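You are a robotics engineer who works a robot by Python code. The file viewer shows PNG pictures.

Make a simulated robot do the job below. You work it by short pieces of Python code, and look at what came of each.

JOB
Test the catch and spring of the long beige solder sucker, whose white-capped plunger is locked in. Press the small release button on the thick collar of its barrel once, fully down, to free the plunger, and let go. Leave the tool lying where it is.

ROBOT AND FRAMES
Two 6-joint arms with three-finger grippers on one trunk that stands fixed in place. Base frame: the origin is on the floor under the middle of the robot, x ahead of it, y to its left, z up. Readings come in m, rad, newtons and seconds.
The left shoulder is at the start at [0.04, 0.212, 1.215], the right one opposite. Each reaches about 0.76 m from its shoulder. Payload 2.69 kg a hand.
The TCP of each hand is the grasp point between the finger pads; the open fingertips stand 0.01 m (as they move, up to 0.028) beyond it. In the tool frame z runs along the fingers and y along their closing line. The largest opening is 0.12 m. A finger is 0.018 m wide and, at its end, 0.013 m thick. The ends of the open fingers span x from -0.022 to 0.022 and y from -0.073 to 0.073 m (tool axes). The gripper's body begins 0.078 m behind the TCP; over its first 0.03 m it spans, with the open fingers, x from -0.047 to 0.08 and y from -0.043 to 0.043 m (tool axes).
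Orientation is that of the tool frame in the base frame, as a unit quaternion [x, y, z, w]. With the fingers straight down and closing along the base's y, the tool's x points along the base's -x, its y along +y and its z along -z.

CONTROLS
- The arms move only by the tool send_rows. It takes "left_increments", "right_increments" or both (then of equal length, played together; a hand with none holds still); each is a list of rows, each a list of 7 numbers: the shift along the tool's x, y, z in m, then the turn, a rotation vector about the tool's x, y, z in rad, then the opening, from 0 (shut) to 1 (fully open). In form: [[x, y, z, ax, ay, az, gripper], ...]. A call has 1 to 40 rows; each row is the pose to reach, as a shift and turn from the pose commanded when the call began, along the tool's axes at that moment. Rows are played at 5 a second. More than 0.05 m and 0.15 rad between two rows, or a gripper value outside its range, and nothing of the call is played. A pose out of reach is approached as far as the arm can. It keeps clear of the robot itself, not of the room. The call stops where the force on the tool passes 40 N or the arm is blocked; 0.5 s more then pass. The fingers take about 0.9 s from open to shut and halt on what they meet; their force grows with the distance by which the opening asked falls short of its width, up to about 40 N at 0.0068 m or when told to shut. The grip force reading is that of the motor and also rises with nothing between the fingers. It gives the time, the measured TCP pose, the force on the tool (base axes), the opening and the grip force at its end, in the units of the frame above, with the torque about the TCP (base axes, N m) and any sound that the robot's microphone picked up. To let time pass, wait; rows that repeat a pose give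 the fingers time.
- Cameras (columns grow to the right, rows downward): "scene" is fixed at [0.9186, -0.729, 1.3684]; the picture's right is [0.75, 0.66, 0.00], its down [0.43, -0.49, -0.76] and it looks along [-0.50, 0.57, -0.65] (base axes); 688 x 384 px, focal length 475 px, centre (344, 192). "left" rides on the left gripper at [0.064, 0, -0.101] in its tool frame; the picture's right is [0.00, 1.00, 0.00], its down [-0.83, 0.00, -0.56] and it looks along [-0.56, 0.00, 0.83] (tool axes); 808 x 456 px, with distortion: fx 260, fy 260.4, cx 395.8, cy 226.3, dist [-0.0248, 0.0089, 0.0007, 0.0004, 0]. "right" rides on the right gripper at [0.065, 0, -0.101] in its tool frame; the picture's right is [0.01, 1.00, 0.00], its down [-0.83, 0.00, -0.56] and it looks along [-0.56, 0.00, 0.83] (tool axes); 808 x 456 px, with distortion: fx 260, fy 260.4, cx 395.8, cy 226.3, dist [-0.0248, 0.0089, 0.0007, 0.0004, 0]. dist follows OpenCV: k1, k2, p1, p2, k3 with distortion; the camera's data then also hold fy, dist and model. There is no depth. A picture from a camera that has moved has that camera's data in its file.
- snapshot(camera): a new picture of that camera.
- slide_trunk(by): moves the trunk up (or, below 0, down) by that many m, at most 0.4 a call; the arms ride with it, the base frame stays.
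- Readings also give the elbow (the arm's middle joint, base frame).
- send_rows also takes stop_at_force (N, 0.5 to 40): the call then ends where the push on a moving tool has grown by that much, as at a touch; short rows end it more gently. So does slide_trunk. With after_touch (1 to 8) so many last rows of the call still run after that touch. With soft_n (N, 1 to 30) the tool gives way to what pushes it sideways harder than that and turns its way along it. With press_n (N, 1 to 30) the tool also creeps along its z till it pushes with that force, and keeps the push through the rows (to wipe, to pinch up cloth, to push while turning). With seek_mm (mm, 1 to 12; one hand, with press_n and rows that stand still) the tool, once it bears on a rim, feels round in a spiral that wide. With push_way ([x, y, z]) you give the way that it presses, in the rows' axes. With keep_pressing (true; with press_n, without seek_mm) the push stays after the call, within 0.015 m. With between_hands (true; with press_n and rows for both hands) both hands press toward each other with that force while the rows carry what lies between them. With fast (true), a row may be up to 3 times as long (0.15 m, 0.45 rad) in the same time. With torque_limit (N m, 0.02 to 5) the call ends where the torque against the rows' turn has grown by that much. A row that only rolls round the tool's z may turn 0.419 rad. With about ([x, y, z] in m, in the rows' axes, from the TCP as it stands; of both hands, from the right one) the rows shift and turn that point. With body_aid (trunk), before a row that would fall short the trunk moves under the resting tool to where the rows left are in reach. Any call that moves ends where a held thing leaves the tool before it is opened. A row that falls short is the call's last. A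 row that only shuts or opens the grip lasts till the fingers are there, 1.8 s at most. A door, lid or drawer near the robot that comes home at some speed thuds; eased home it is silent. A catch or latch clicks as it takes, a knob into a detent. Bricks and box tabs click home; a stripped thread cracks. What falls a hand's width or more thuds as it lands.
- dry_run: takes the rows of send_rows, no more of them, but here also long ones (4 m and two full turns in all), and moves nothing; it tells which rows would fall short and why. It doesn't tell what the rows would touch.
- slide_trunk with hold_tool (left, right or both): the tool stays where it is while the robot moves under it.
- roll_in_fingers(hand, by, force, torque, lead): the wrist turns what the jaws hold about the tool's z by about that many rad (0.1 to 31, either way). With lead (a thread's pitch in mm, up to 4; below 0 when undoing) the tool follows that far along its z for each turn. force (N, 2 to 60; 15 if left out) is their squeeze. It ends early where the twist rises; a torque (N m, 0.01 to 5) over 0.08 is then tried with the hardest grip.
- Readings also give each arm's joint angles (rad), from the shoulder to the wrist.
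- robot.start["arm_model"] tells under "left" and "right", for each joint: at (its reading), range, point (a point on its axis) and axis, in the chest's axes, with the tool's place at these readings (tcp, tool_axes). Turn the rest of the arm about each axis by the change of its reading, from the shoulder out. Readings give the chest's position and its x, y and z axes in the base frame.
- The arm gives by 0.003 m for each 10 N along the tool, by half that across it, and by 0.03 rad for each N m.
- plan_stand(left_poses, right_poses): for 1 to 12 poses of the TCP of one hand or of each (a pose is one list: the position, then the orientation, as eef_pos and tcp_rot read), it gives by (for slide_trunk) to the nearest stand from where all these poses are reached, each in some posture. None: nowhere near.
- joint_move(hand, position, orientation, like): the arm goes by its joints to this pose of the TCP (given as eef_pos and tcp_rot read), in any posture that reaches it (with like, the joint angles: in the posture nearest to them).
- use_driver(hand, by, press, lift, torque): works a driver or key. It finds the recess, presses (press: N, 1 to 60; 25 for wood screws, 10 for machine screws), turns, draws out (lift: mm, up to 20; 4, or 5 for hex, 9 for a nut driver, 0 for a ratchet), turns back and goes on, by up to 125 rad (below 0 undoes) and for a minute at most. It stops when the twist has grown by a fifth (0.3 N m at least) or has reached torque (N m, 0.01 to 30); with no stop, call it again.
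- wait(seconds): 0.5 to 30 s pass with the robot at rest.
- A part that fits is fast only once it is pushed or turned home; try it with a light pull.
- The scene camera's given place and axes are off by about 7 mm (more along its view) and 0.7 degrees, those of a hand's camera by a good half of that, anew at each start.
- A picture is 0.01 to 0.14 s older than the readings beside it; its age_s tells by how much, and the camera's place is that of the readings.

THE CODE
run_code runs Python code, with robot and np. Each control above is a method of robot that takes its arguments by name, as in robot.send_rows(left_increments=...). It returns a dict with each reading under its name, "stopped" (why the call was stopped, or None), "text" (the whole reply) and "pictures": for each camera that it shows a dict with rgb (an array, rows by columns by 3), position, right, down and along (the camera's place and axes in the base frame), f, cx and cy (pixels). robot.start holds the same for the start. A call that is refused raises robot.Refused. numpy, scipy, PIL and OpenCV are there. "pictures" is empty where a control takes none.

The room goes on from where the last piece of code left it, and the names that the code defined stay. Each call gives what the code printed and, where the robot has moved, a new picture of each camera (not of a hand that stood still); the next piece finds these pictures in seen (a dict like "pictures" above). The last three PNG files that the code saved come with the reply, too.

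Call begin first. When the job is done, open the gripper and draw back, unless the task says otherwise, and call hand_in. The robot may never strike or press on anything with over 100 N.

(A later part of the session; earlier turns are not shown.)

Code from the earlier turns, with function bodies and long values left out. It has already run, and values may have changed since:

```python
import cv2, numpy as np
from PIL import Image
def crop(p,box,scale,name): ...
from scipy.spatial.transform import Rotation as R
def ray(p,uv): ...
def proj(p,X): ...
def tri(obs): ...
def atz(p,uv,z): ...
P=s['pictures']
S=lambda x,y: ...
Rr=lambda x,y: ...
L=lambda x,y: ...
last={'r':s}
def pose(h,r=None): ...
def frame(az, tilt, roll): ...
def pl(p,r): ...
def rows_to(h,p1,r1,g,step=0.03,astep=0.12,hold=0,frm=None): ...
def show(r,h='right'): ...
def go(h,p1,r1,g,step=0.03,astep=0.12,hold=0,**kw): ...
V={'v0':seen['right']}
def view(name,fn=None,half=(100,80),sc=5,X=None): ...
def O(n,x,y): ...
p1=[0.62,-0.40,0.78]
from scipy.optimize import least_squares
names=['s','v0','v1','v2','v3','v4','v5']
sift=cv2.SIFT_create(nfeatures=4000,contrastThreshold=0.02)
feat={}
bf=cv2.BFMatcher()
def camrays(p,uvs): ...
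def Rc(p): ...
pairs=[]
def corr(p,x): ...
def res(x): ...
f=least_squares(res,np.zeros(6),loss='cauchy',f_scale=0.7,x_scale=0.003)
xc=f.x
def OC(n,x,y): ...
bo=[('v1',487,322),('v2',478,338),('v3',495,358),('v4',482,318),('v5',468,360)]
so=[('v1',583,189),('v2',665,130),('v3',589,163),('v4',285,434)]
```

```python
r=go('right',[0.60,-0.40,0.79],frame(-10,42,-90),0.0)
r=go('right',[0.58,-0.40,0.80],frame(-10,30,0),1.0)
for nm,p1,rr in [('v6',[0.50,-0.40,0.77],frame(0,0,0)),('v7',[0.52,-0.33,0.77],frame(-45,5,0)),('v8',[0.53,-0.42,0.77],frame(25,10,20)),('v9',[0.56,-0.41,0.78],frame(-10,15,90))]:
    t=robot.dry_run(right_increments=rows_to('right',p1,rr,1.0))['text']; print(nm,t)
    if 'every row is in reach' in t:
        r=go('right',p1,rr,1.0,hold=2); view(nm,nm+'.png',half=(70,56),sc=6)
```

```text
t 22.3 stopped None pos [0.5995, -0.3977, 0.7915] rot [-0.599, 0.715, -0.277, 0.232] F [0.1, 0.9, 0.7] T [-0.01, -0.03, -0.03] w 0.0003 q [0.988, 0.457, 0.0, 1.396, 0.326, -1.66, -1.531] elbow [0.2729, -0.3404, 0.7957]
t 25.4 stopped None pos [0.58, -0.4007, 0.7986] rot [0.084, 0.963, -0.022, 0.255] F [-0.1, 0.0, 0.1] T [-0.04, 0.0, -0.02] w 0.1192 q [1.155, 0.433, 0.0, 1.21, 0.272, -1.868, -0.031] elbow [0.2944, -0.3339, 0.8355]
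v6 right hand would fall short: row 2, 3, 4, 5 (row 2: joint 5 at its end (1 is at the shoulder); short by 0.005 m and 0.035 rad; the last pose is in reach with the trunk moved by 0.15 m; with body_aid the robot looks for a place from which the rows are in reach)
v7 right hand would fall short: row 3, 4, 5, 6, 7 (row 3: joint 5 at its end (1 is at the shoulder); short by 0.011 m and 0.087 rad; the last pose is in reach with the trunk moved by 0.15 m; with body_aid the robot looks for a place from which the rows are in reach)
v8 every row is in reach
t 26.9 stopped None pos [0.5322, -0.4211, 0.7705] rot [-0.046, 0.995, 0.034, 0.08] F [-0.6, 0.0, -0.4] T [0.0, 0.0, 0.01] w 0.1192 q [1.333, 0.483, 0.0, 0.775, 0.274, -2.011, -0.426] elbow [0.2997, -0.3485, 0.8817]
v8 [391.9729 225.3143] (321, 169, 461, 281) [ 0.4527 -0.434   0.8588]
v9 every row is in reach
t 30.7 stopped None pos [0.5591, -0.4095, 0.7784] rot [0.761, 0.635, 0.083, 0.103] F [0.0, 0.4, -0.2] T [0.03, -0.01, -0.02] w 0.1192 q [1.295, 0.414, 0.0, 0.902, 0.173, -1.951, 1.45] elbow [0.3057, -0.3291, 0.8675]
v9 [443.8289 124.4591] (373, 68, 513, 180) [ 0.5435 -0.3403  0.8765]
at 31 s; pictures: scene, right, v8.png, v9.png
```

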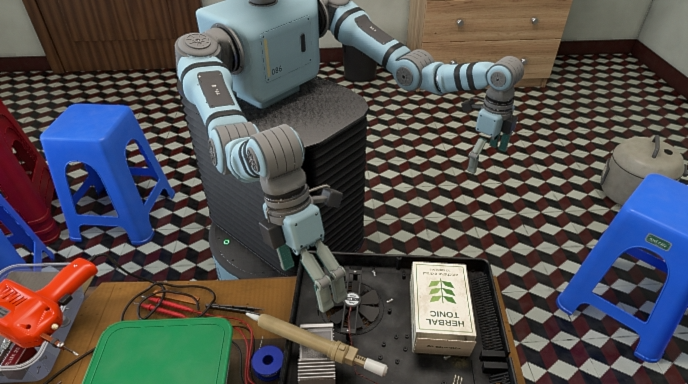

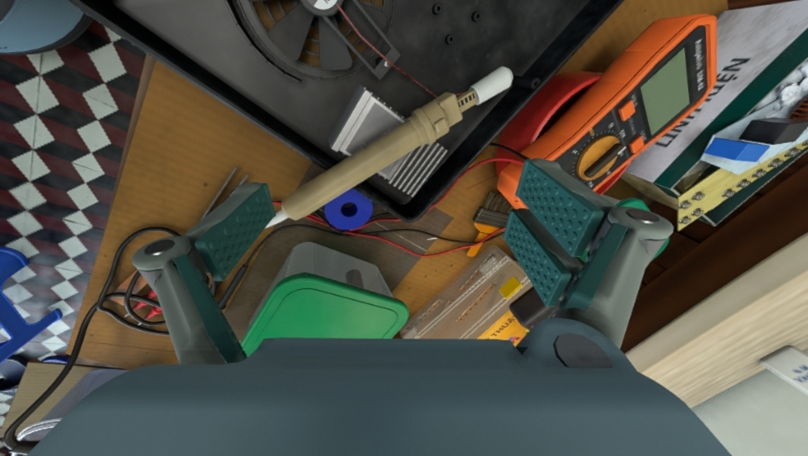

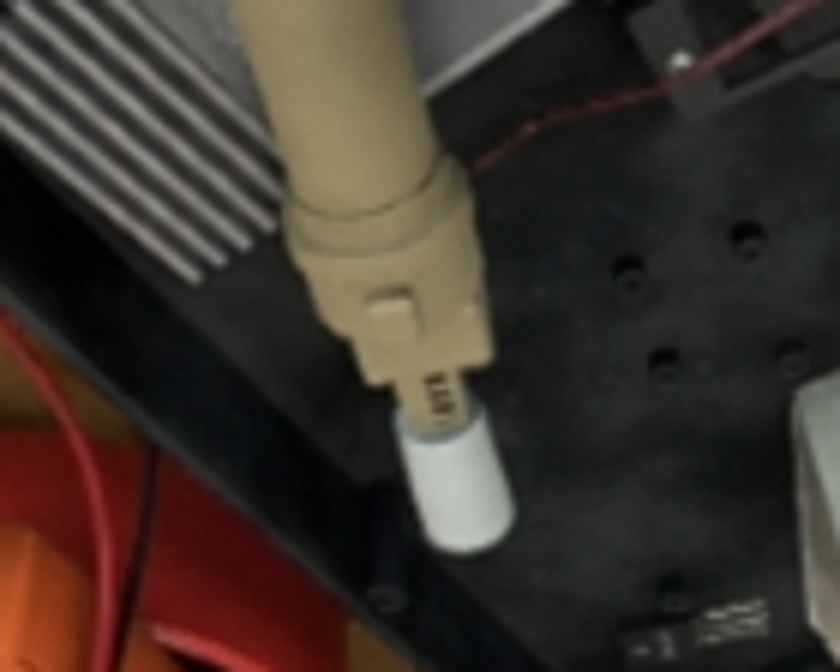

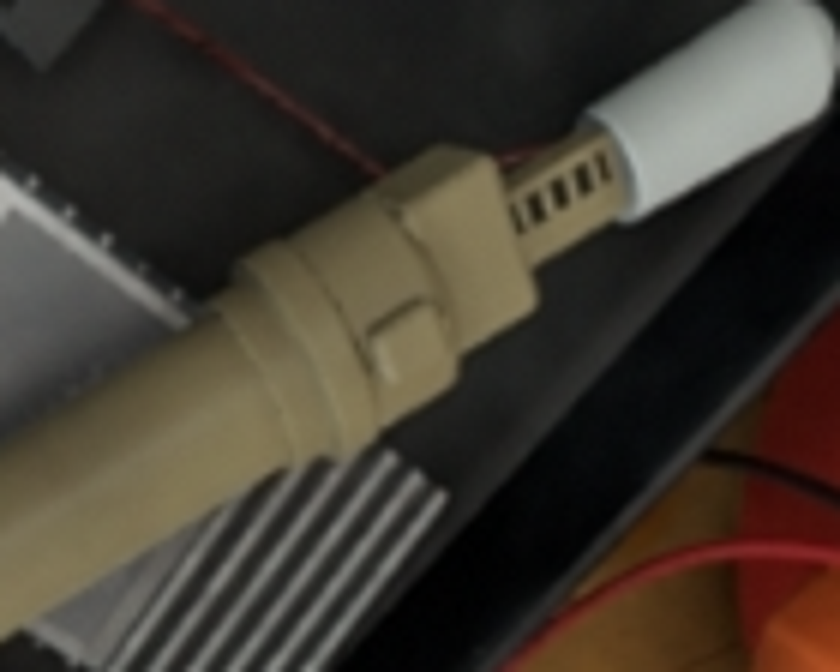

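```python
names=['s','v0','v1','v2','v3','v4','v5','v8','v9']
for n in ['v8','v9']:
    g=cv2.cvtColor(np.asarray(V[n]['rgb']).astype(np.uint8),cv2.COLOR_RGB2GRAY)
    g=cv2.resize(g,None,fx=2,fy=2,interpolation=cv2.INTER_CUBIC)
    m=np.full(g.shape,255,np.uint8); m[2*335:]=0
    k,d=sift.detectAndCompute(g,m)
    feat[n]=(np.array([(np.array(a.pt)+.5)/2-.5 for a in k]),d)
pairs=[]
for i,a in enumerate(names):
    for b in names[i+1:]:
        ms=[m for m,n in bf.knnMatch(feat[a][1],feat[b][1],k=2) if m.distance<0.75*n.distance]
        ua=feat[a][0][[m.queryIdx for m in ms]];ub=feat[b][0][[m.trainIdx for m in ms]]
        keep=[]
        for j in range(len(ms)):
            if np.linalg.norm(ua[j]-ub[j])<3: continue
            X,e=tri([(corr(V[a],xc),ua[j]),(corr(V[b],xc),ub[j])])
            dist=np.linalg.norm(X-V[a]['position'])
            if 0.5<X[2]<0.8 and 0.1<dist<0.6 and e[0]<0.004: keep.append(j)
        if keep: pairs.append((a,b,camrays(V[a],ua[keep]),camrays(V[b],ub[keep])))
print([(a,b,len(c)) for a,b,c,d in pairs])
f=least_squares(res,xc,loss='cauchy',f_scale=0.7,x_scale=0.003); xs=f.x
print('sift',xs,np.median(abs(res(xs))))
V['s']['box']=(320,200);V['s']['sc']=6
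pts={'btn':bo+[('v8',393,322),('v9',413,346)],
 'stripe':so+[('v8',440,398),('v9',562,193)],
 'bR':[('v1',577,275),('v2',680,288),('v3',584,272),('v4',316,318),('v8',369,383),('v9',537,303)],
 'bL':[('v1',524,165),('v2',535,65),('v3',525,158),('v4',368,503),('v8',491,362),('v9',492,157)],
 'fin':[('v1',515,430),('v2',657,570),('v5',480,57),('v8',198,280),('v9',444,493),('s',345,610)],
 'screw':[('v1',131,3),('v3',17,20),('v4',833,719),('v5',797,623),('v8',681,61),('s',595,491)],
 'hole1':[('v4',383,684),('v8',630,276)],'hole2':[('v4',241,739),('v8',665,365)]}
def res2(z):
    x=z[:6];out=[x[:3]/0.004,x[3:]/0.007]
    for i,(k,ob) in enumerate(pts.items()):
        for a in ob:
            p,uv=O(*a); out.append((proj(corr(p,x),z[6+3*i:9+3*i])[0]-uv)/0.7)
    return np.concatenate(out)
z0=np.r_[xc,np.concatenate([tri([OC(*a) for a in ob])[0] for ob in pts.values()])]
f2=least_squares(res2,z0,loss='soft_l1',x_scale=0.003); z=f2.x
print('manual',z[:6],np.sqrt(np.mean(f2.fun**2))*0.7)
print('sd',np.sqrt(np.diag(np.linalg.inv(f2.jac.T@f2.jac)))[:9])
for i,k in enumerate(pts): print(k,z[6+3*i:9+3*i], tri([(corr(O(*a)[0],xs),O(*a)[1]) for a in pts[k]]))
```

```text
[('s', 'v0', 1), ('s', 'v2', 1), ('s', 'v4', 1), ('s', 'v5', 2), ('s', 'v8', 25), ('s', 'v9', 6), ('v0', 'v1', 160), ('v0', 'v2', 56), ('v0', 'v3', 45), ('v0', 'v4', 23), ('v0', 'v5', 10), ('v0', 'v8', 37), ('v0', 'v9', 210), ('v1', 'v2', 189), ('v1', 'v3', 137), ('v1', 'v4', 35), ('v1', 'v5', 9), ('v1', 'v8', 24), ('v1', 'v9', 159), ('v2', 'v3', 97), ('v2', 'v4', 51), ('v2', 'v5', 32), ('v2', 'v8', 20), ('v2', 'v9', 78), ('v3', 'v4', 18), ('v3', 'v5', 4), ('v3', 'v8', 10), ('v3', 'v9', 45), ('v4', 'v5', 126), ('v4', 'v8', 32), ('v4', 'v9', 25), ('v5', 'v8', 68), ('v5', 'v9', 10), ('v8', 'v9', 49)]
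sift [ 0.0015  0.0057 -0.0012  0.0019  0.0042 -0.0032] 0.3973028960051463
manual [ 0.0008  0.0041 -0.0009 -0.0048  0.0059  0.0013] 0.7295269489609126
sd [0.0007 0.0007 0.0005 0.0025 0.0026 0.003  0.0006 0.0003 0.0011]
btn [ 0.6321 -0.4121  0.6676] (array([ 0.6317, -0.4122,  0.6681]), [0.0007, 0.0006, 0.0005, 0.0008, 0.001, 0.0003, 0.0004])
stripe [ 0.6629 -0.4008  0.6527] (array([ 0.6625, -0.4004,  0.6535]), [0.0011, 0.0014, 0.0005, 0.0008, 0.0009, 0.0005])
bR [ 0.6565 -0.4143  0.6569] (array([ 0.6564, -0.4141,  0.6569]), [0.0015, 0.001, 0.0004, 0.0004, 0.0007, 0.0004])
bL [ 0.6502 -0.3931  0.6561] (array([ 0.6495, -0.3927,  0.6572]), [0.0009, 0.001, 0.0007, 0.0008, 0.0006, 0.0007])
fin [ 0.6465 -0.4462  0.642 ] (array([ 0.6474, -0.4468,  0.6395]), [0.0008, 0.0012, 0.0017, 0.001, 0.0003, 0.002])
screw [ 0.6022 -0.3622  0.6287] (array([ 0.6017, -0.362 ,  0.6274]), [0.0005, 0.001, 0.0006, 0.0017, 0.0009, 0.0023])
hole1 [ 0.6676 -0.3568  0.6118] (array([ 0.6684, -0.3563,  0.6095]), [0.0, 0.0])
hole2 [ 0.6959 -0.3432  0.6094] (array([ 0.6978, -0.3422,  0.6058]), [0.0002, 0.0002])
at 31 s; pictures: none, as the robot has not moved
```

```python
xc=(z[:6]+xs)/2
B=np.array([0.6319,-0.4121,0.668])
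pt,rt=pose('right')
pc=corr(V['v9'],xc)
def toolray(uv):
    o,d=ray(pc,uv); return rt.inv().apply(o-pt),rt.inv().apply(d)
for nm,uv,xx in [('single outer corner',(369,173.5),0.008),('single outer corner',(369,173.5),0.009),('single tip',(380,170.3),0.008),('dbl outer',(418,148.7),0.021),('dbl inner',(392,147.5),0.021)]:
    o,d=toolray(uv); print(nm,o+d*(xx-o[0])/d[0])
TIP=np.array([0,-0.011,0.026])
rp=frame(5,42,90)
def tcp_for(X,rr=None): return np.array(X)-(rr or rp).apply(TIP)
print(tcp_for(B))
print(robot.dry_run(right_increments=rows_to('right',tcp_for(B-[0,0,0.01]),rp,0.0))['text'])
r=go('right',tcp_for(B+[0,0,0.07]),rp,0.0,hold=3)
r=go('right',tcp_for(B+[0,0,0.02]),rp,0.0,step=0.01,hold=2,stop_at_force=4)
view('h1','a.png',half=(60,50),sc=8)
sc_=robot.snapshot(camera='scene')['pictures']['scene']; crop(sc_,(290,300,400,384),9,'b.png')
```

```text
single outer corner [ 0.008  -0.0132  0.0245]
single outer corner [ 0.009  -0.013   0.0221]
single tip [ 0.008  -0.0076  0.0291]
dbl outer [0.021  0.0122 0.0259]
dbl inner [ 0.021  -0.0011  0.0276]
[ 0.6227 -0.4129  0.6947]
every row is in reach
t 32.4 stopped None pos [0.6227, -0.412, 0.7656] rot [0.631, 0.688, 0.265, 0.24] F [0.0, 0.3, -0.7] T [0.0, 0.0, -0.03] w 0.0 q [1.056, 0.52, 0.0, 1.082, 0.555, -1.482, 1.267] elbow [0.2755, -0.3582, 0.8128]
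t 35.0 stopped None pos [0.6222, -0.4117, 0.7146] rot [0.63, 0.688, 0.265, 0.244] F [-0.6, 0.5, -0.1] T [-0.03, 0.01, -0.01] w 0.0 q [0.941, 0.518, 0.0, 1.077, 0.578, -1.36, 1.25] elbow [0.2633, -0.3567, 0.7879]
h1 [354.5688 183.8123] (294, 133, 414, 233) [ 0.5485 -0.3542  0.7897]
at 35 s; pictures: scene, right, a.png, b.png
```

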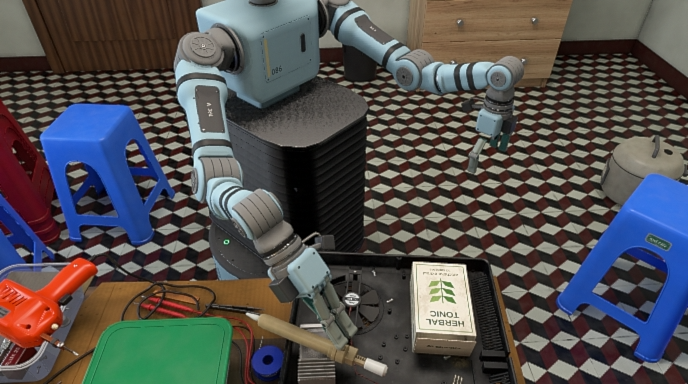

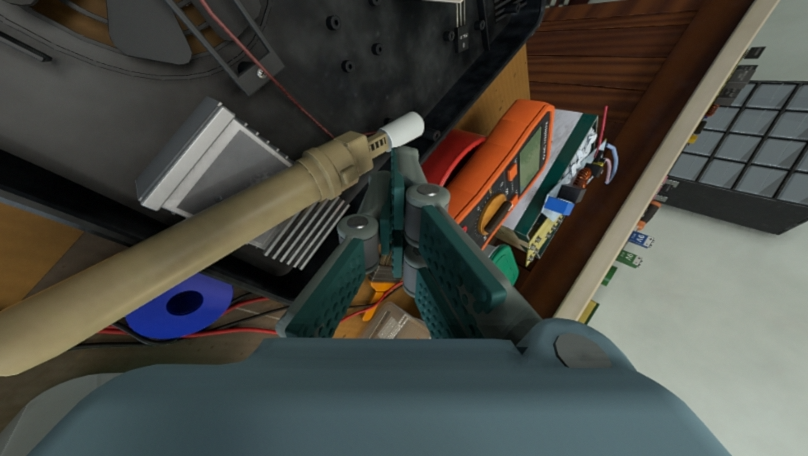

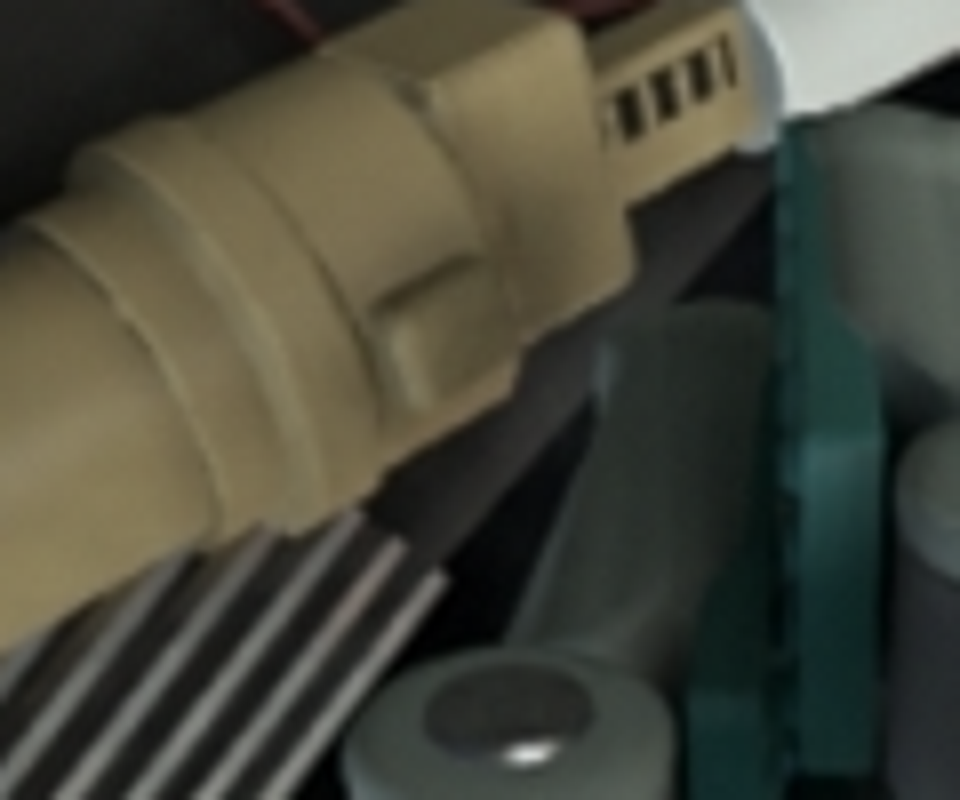

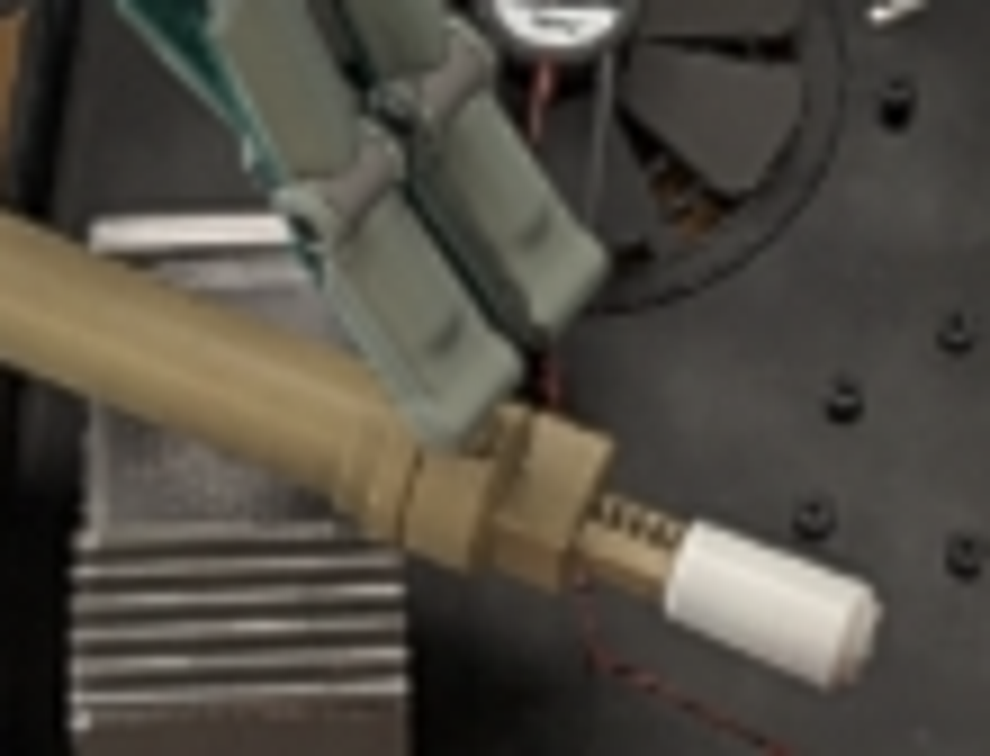

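```python
from PIL import ImageDraw
def overlay(name,fn,half=(50,42),sc=10):
    V[name]=robot.snapshot(camera='right')['pictures']['right']; p=corr(V[name],xc)
    pt,rt=pose('right')
    box=(365-half[0],182-half[1],365+half[0],182+half[1]); V[name]['box']=box;V[name]['sc']=sc
    crop(V[name],box,sc,fn); im=Image.open(fn); d=ImageDraw.Draw(im)
    def mark(X,c):
        u,v=proj(p,X)[0]; x=(u+.5-box[0])*sc;y=(v+.5-box[1])*sc; d.ellipse([x-4,y-4,x+4,y+4],fill=c)
    mark(B,'red')
    for xx in(-0.008,0,0.008): mark(pt+rt.apply(TIP+[xx,0,0]),'cyan')
    im.save(fn); print('tip',pt+rt.apply(TIP),'rel',pt+rt.apply(TIP)-B)
overlay('h1','a.png')
r=go('right',tcp_for(B+[0,0,0.007]),rp,0.0,step=0.003,hold=3,stop_at_force=2.5)
overlay('h2','b.png')
sc_=robot.snapshot(camera='scene')['pictures']['scene']; crop(sc_,(290,300,400,384),9,'c.png')
```

```text
tip [ 0.6315 -0.4109  0.688 ] rel [-0.0004  0.0012  0.02  ]
t 36.9 stopped None pos [0.6231, -0.414, 0.7032] rot [0.63, 0.688, 0.265, 0.244] F [0.8, -0.1, -0.1] T [0.0, -0.01, 0.02] w 0.0 q [0.918, 0.518, 0.0, 1.063, 0.585, -1.326, 1.239] elbow [0.2588, -0.3569, 0.7842]
tip [ 0.6324 -0.4132  0.6766] rel [ 0.0005 -0.0011  0.0086]
at 37 s; pictures: scene, right, a.png, b.png, c.png
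```

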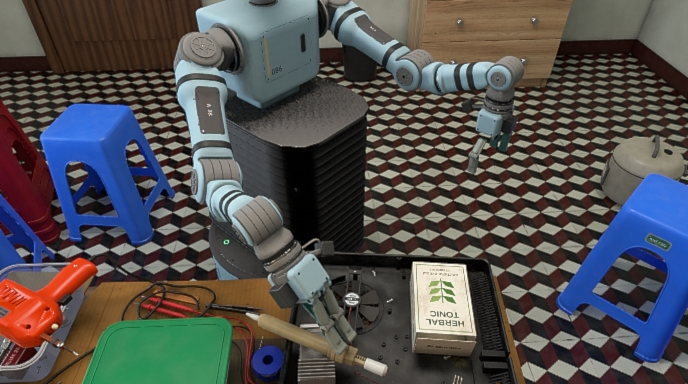

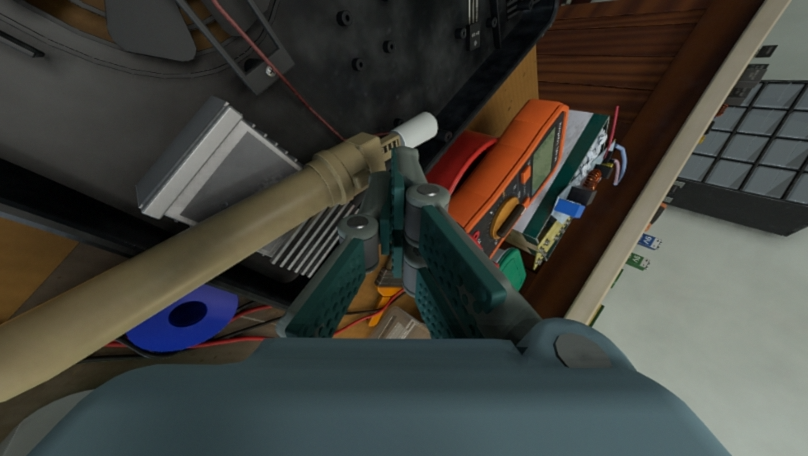

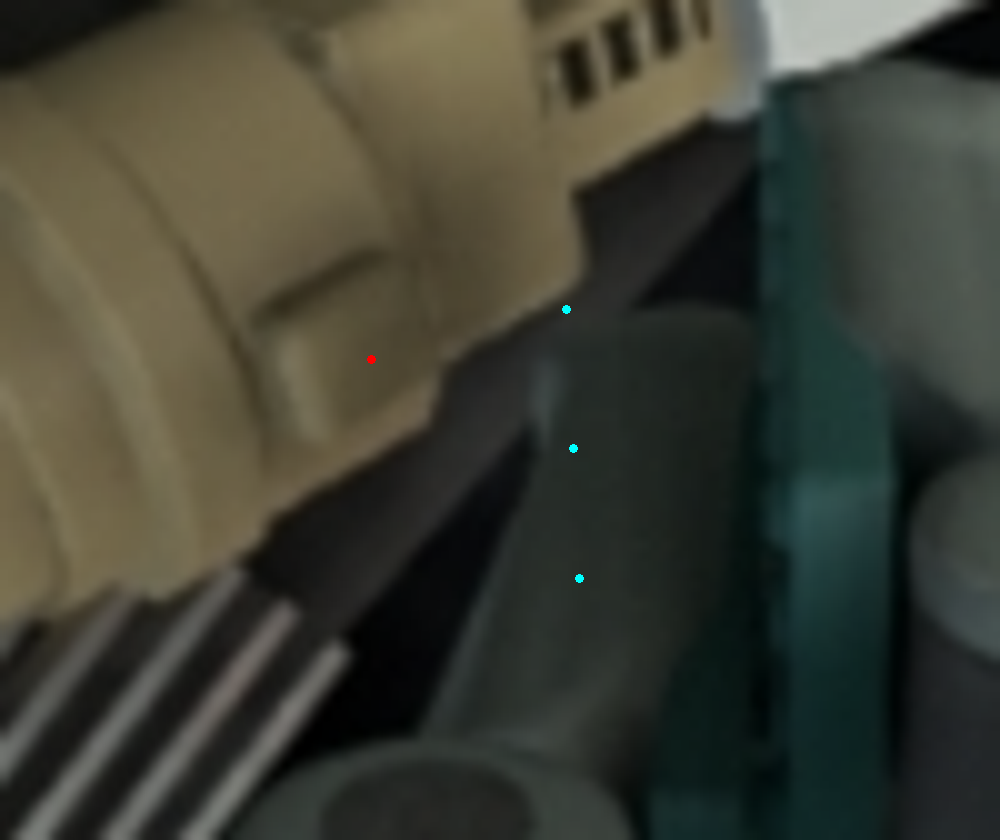

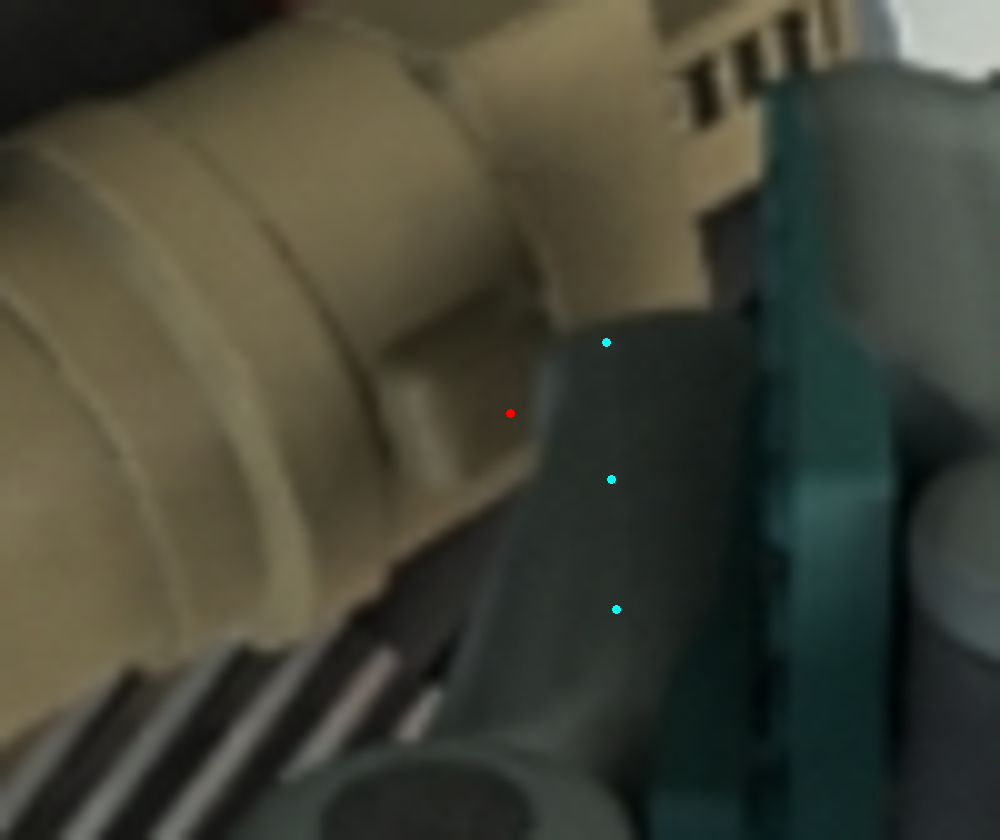

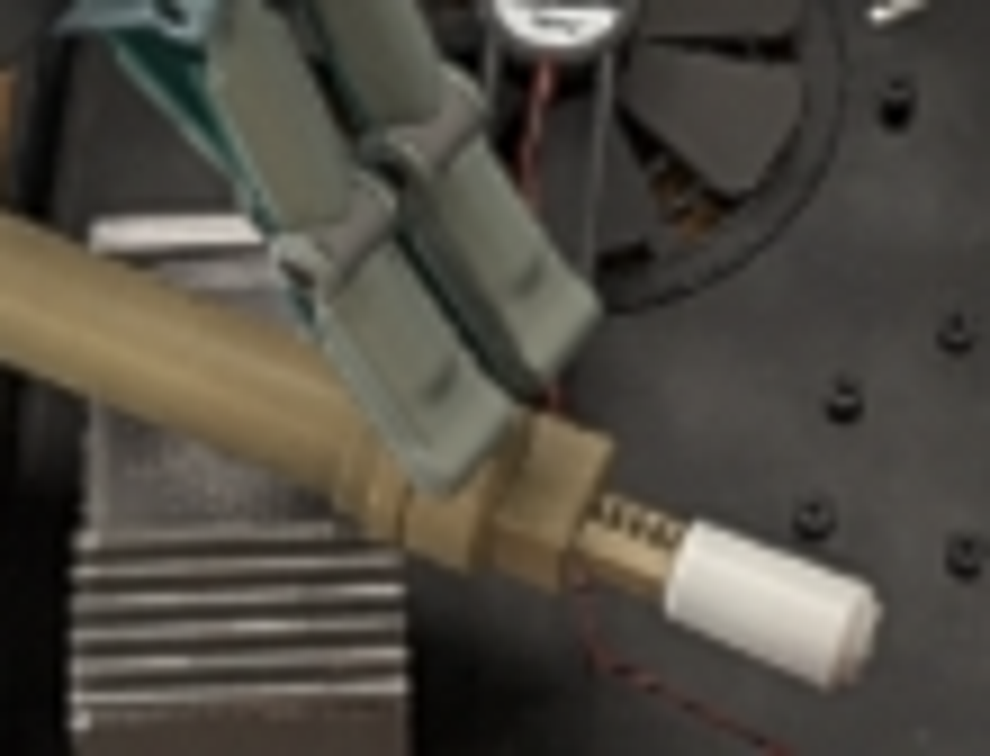

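```python
r=robot.wait(seconds=1.0); last['r']=r; show(r)
sn=robot.snapshot(camera='right'); print(sn['text'])
overlay('h3','a.png')
print(V['h2']['position'],V['h3']['position'])
```

```text
t 37.9 stopped None pos [0.623, -0.414, 0.7032] rot [0.63, 0.688, 0.265, 0.244] F [-0.5, 0.0, -0.2] T [0.01, 0.02, -0.01] w 0.0 q [0.918, 0.518, 0.0, 1.063, 0.585, -1.326, 1.239] elbow [0.2588, -0.3569, 0.7842]
taken
tip [ 0.6323 -0.4132  0.6766] rel [ 0.0004 -0.0011  0.0086]
[ 0.5485 -0.355   0.7765] [ 0.5485 -0.355   0.7765]
at 38 s; pictures: scene, a.png
```

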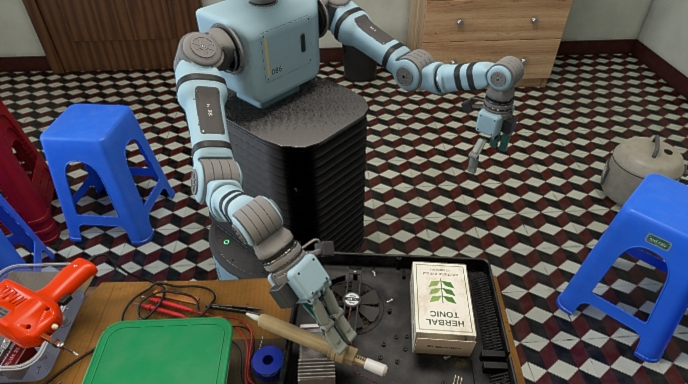

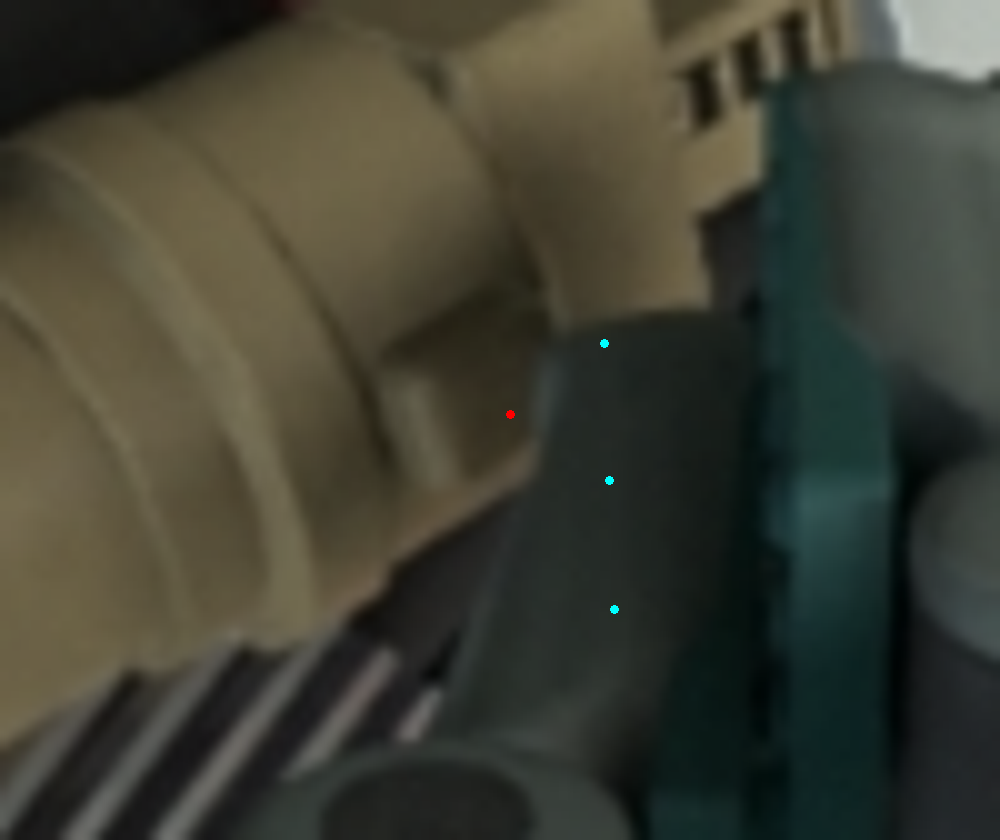

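```python
def rel(d,n=1,hold=3,**kw):
    pt,rt=pose('right'); dl=rt.inv().apply(np.array(d,float))
    rows=[list(map(float,np.r_[dl*(i+1)/n,0,0,0,0.0])) for i in range(n)]
    rows+= [rows[-1]]*hold
    r=robot.send_rows(right_increments=rows,**kw); last['r']=r
    pt,rt=pose('right')
    extra=[l for l in r['text'].split('\n') if not l.startswith(('left_','right_','time','chest','trunk'))]
    print(r['time'],r['stopped'],'rel',np.round((pt+rt.apply(TIP)-B)*1000,1),'F',r['right_contact_force'],'T',r['right_torque'],extra)
    return r
ref=robot.snapshot(camera='scene')['pictures']['scene']
r=rel([0,0.001,-0.003],n=2,stop_at_force=3)
for i in range(7):
    r=rel([0,0,-0.001],hold=4)
    if r['stopped'] or r['right_contact_force'][2]>0.9: break
overlay('h4','a.png')
sc_=robot.snapshot(camera='scene')['pictures']['scene']; crop(sc_,(230,284,430,384),5,'b.png')
```

```text
39.0 None rel [-0.1  1.2  4.7] F [-0.3, -0.5, -0.5] T [0.02, -0.02, 0.03] ["right joints allow a turn about the tool's z of: [1.745, -4.189]"]
40.1 None rel [-0.6  0.1  4.1] F [0.2, -0.2, 0.0] T [-0.03, -0.01, -0.03] ["right joints allow a turn about the tool's z of: [1.745, -4.189]"]
41.2 None rel [1.7 0.8 1.5] F [0.8, 0.5, -0.6] T [0.04, 0.02, -0.02] ["right joints allow a turn about the tool's z of: [1.745, -4.189]"]
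42.3 None rel [ 0.4 -0.5  1. ] F [-0.2, 0.5, 0.1] T [-0.05, -0.01, 0.01] ["right joints allow a turn about the tool's z of: [1.745, -4.189]"]
43.4 None rel [ 0.6 -0.5  0.7] F [0.7, -0.3, 0.3] T [0.01, -0.04, -0.01] ["right joints allow a turn about the tool's z of: [1.745, -4.189]"]
44.5 None rel [ 1.  -0.  -1.6] F [0.2, -0.7, 0.2] T [-0.01, 0.02, -0.02] ["right joints allow a turn about the tool's z of: [1.745, -4.189]"]
45.6 None rel [-0.6 -0.4 -1.5] F [0.1, 1.1, -0.5] T [0.01, -0.01, -0.04] ["right joints allow a turn about the tool's z of: [1.745, -4.189]"]
46.7 None rel [-0.7 -0.5 -1.5] F [0.6, 0.2, 0.9] T [0.02, -0.02, -0.02] ["right joints allow a turn about the tool's z of: [1.745, -4.189]"]
tip [ 0.6312 -0.4126  0.6665] rel [-0.0007 -0.0005 -0.0015]
at 47 s; pictures: scene, right, a.png, b.png
```

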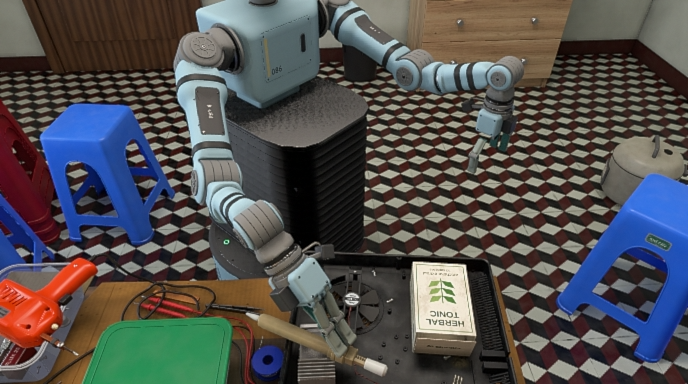

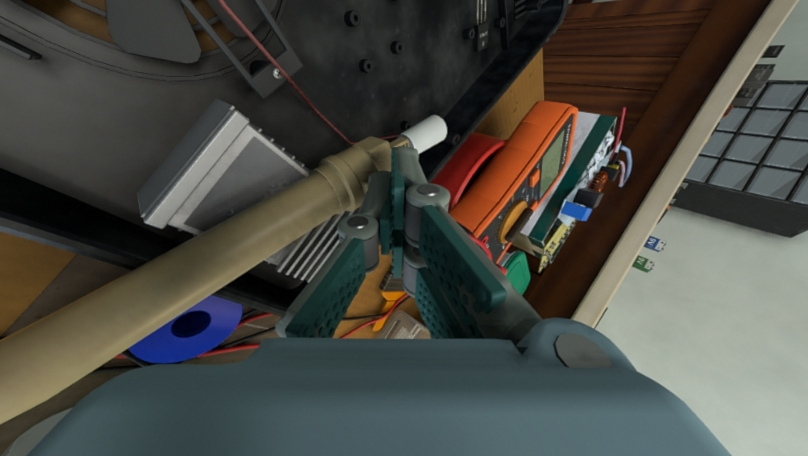

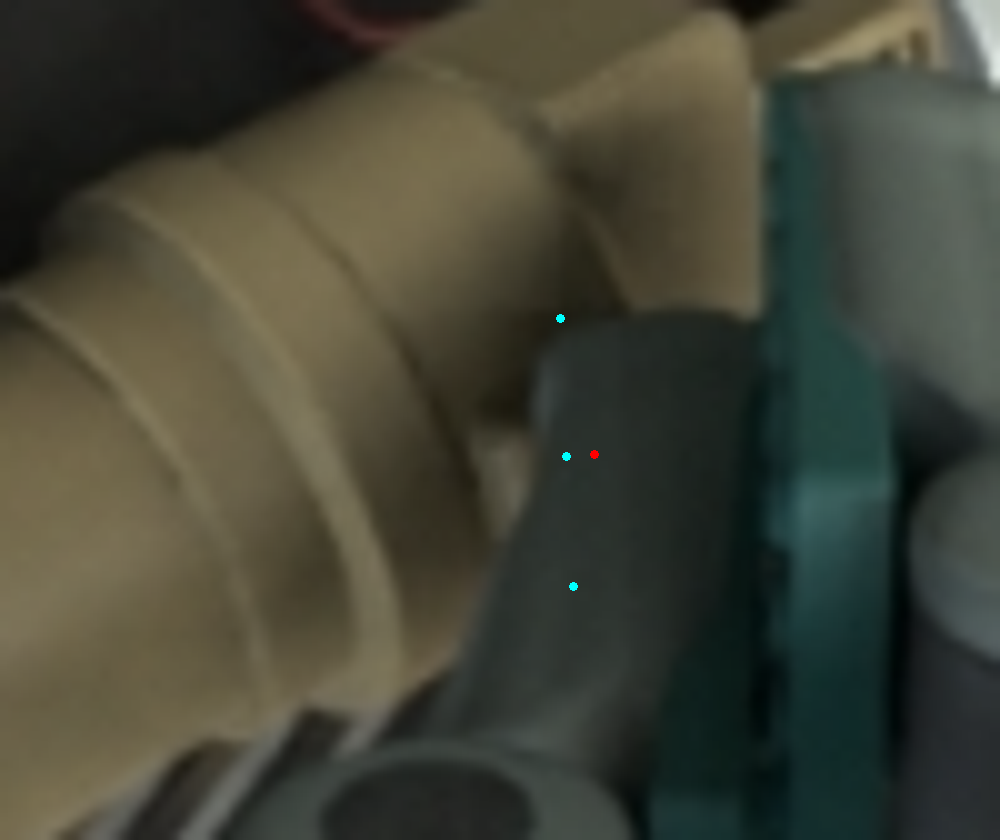

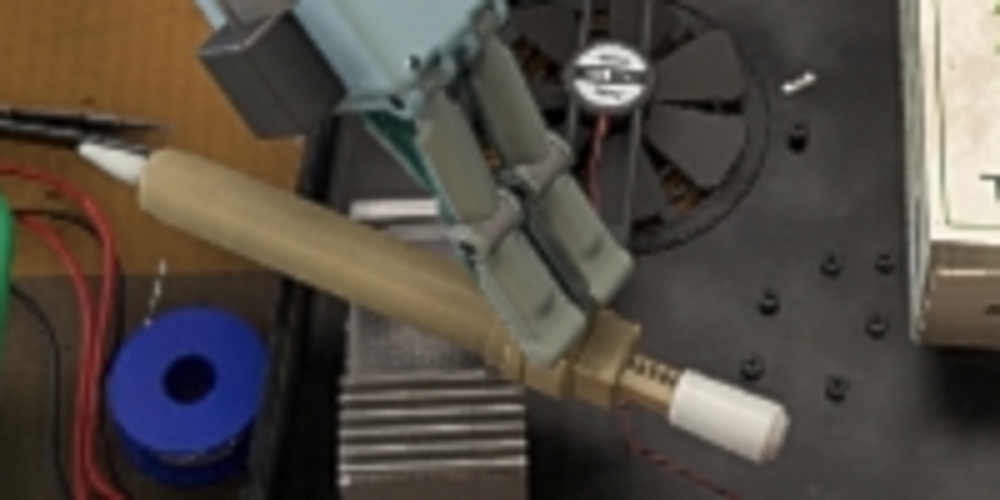

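```python
def gray(p): return cv2.cvtColor(np.asarray(p['rgb']).astype(np.uint8),cv2.COLOR_RGB2GRAY).astype(np.float32)
g0=gray(P['scene'])
def state():
    p=robot.snapshot(camera='scene')['pictures']['scene']; g=gray(p)
    a=np.asarray(p['rgb']).astype(float)
    def cen(box):
        s_=a[box[1]:box[3],box[0]:box[2]]; w=np.clip(s_.min(2)-150,0,None)
        yy,xx=np.mgrid[box[1]:box[3],box[0]:box[2]]
        return np.round([(w*xx).sum()/max(w.sum(),1),(w*yy).sum()/max(w.sum(),1)],2),int((w>0).sum())
    return cen((240,300,262,326)),cen((360,352,410,384)),p
n0,c0,_=state(); print(n0,c0)
for i in range(5):
    r=rel([0,0,-0.0008],hold=4)
    n,c,p=state(); print('   nozzle',n,'cap',c)
    if r['stopped'] or r['right_contact_force'][2]>3.5 or np.linalg.norm(n[0]-n0[0])>1 or np.linalg.norm(c[0]-c0[0])>2: break
overlay('h5','a.png'); crop(p,(230,284,430,384),5,'b.png')
```

```text
(array([252.29, 315.3 ]), 45) (array([374.43, 364.86]), 201)
47.8 None rel [ 0.3  0.2 -2.9] F [0.2, -0.1, 2.8] T [-0.01, -0.04, -0.01] ["right joints allow a turn about the tool's z of: [1.745, -4.189]", 'heard: click']
   nozzle (array([251.89, 314.99]), 45) cap (array([0., 0.]), 0)
tip [ 0.6322 -0.4119  0.6651] rel [ 0.0003  0.0002 -0.0029]
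at 48 s; pictures: scene, a.png, b.png
```

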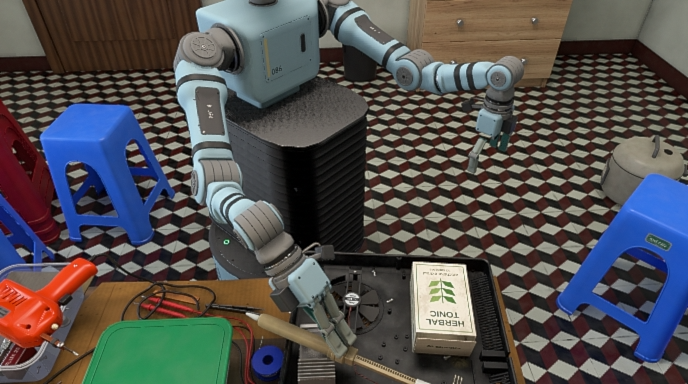

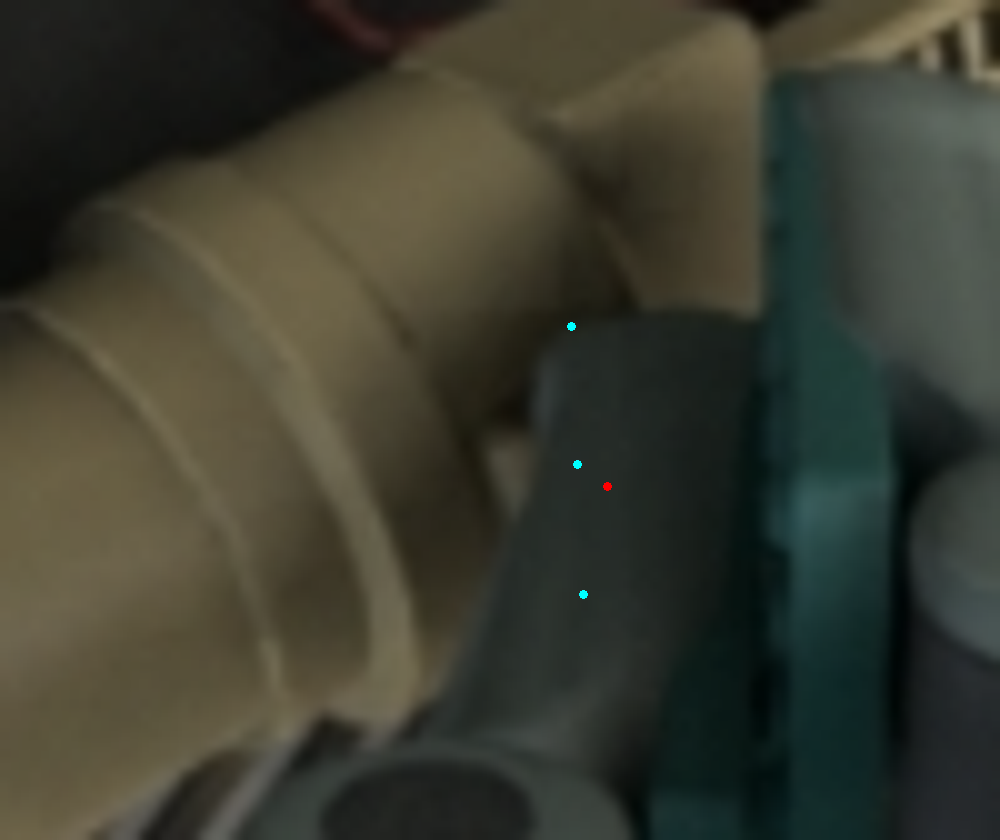

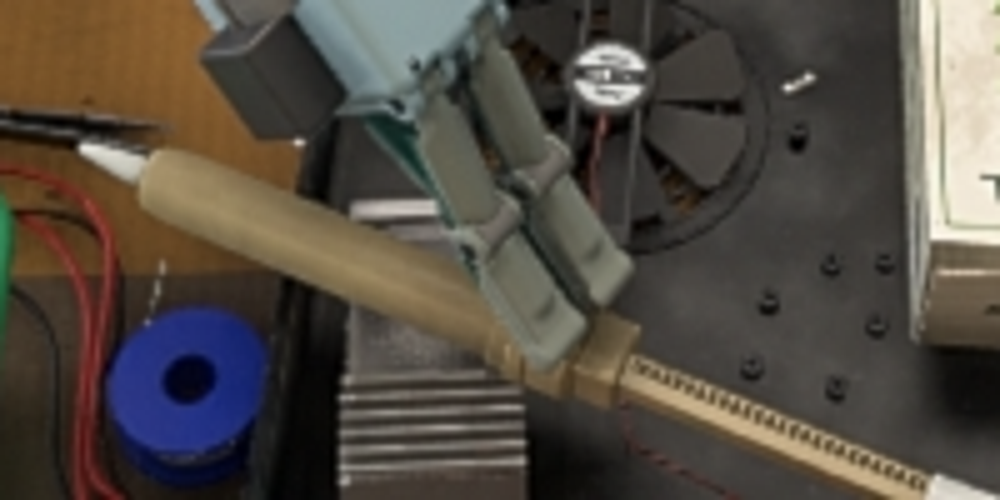

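```python
for i in range(5):
    r=rel([0,0,-0.0005],hold=4)
    n,c,p=state(); print('   nozzle',n)
    if r['stopped'] or r['right_contact_force'][2]>7 or np.linalg.norm(n[0]-n0[0])>1.2: break
overlay('h6','a.png'); crop(p,(230,284,430,384),5,'b.png')
```

```text
48.9 None rel [ 0.3  0.2 -2.9] F [0.2, 0.3, 2.4] T [-0.01, -0.04, -0.03] ["right joints allow a turn about the tool's z of: [1.745, -4.189]"]
   nozzle (array([251.99, 314.91]), 46)
50.0 None rel [ 0.3  0.3 -3.4] F [0.6, -0.4, 2.3] T [-0.01, -0.04, -0.01] ["right joints allow a turn about the tool's z of: [1.745, -4.189]"]
   nozzle (array([252.  , 314.65]), 50)
51.1 None rel [-0.3  0.8 -3.5] F [0.2, 0.8, 2.6] T [0.03, -0.02, 0.02] ["right joints allow a turn about the tool's z of: [1.745, -4.189]"]
   nozzle (array([252.35, 313.78]), 51)
tip [ 0.6316 -0.4113  0.6645] rel [-0.0003  0.0008 -0.0035]
at 51 s; pictures: scene, a.png, b.png
```

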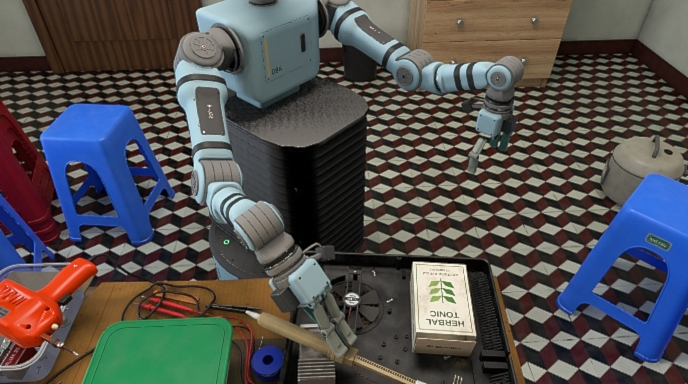

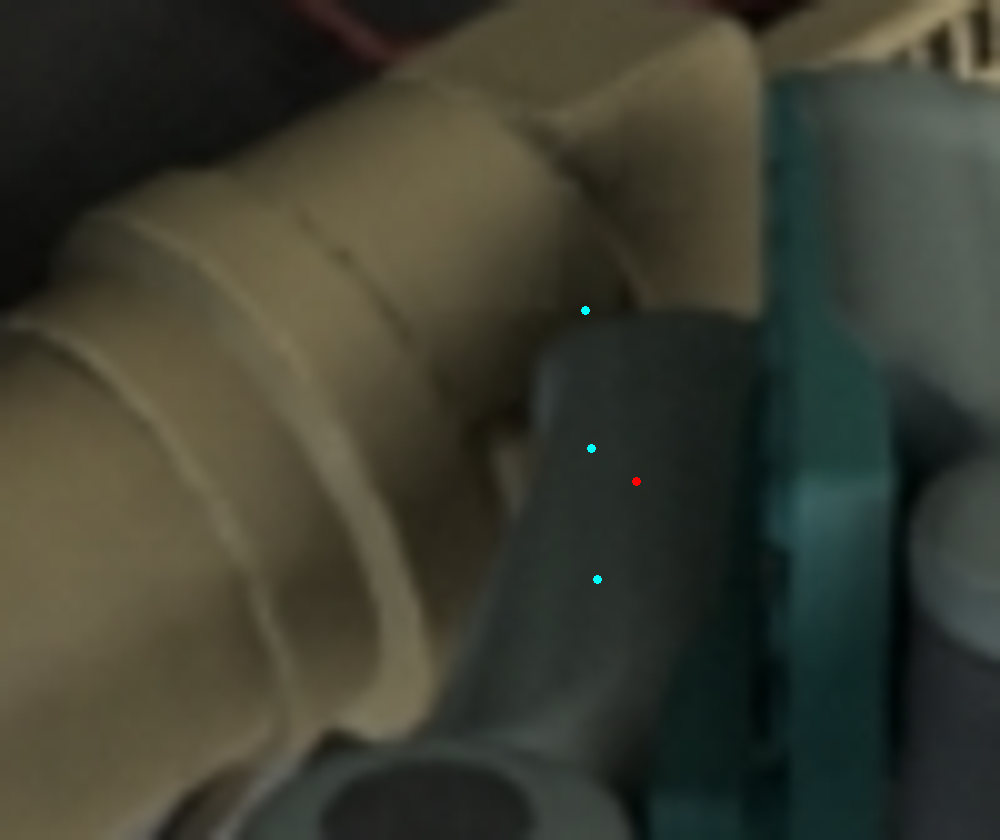

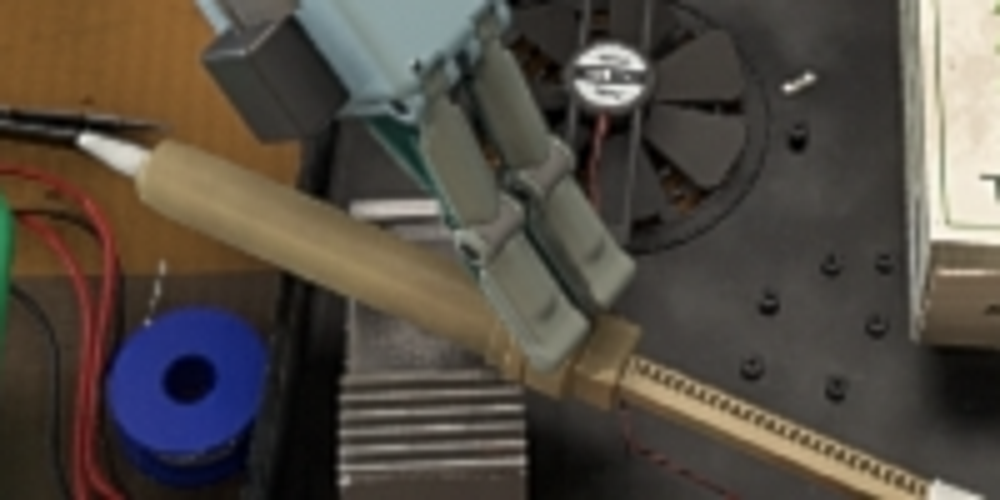

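```python
r=robot.wait(seconds=2.0); last['r']=r; show(r)
n,c,p=state(); print(n)
V['h7']=robot.snapshot(camera='right')['pictures']['right']
Image.fromarray(np.asarray(V['h7']['rgb']).astype(np.uint8)).save('c.png')
tiles=[]
for nme,(u,v) in [('h1',(349,176)),('h3',(360,181)),('h4',(368,186)),('h5',(369,187)),('h6',(370,188)),('h7',(370,188))]:
    a=np.asarray(V[nme]['rgb']).astype(np.float32)[v-20:v+20,u-20:u+14]
    a=np.clip((a/150)**0.7*255,0,255).astype(np.uint8)
    tiles.append(cv2.resize(a,None,fx=12,fy=12,interpolation=cv2.INTER_CUBIC))
Image.fromarray(np.vstack([np.hstack(tiles[:3]),np.hstack(tiles[3:])])).save('a.png')
crop(V['h7'],(330,60,530,220),5,'b.png')
```

```text
t 53.1 stopped None pos [0.6223, -0.4121, 0.6911] rot [0.63, 0.688, 0.265, 0.244] F [0.4, 0.7, 3.0] T [0.01, -0.05, -0.01] w 0.0 q [0.897, 0.513, 0.0, 1.052, 0.588, -1.295, 1.234] elbow [0.2567, -0.3553, 0.7796]
(array([251.93, 313.47]), 50)
at 53 s; pictures: scene, c.png, a.png, b.png
```

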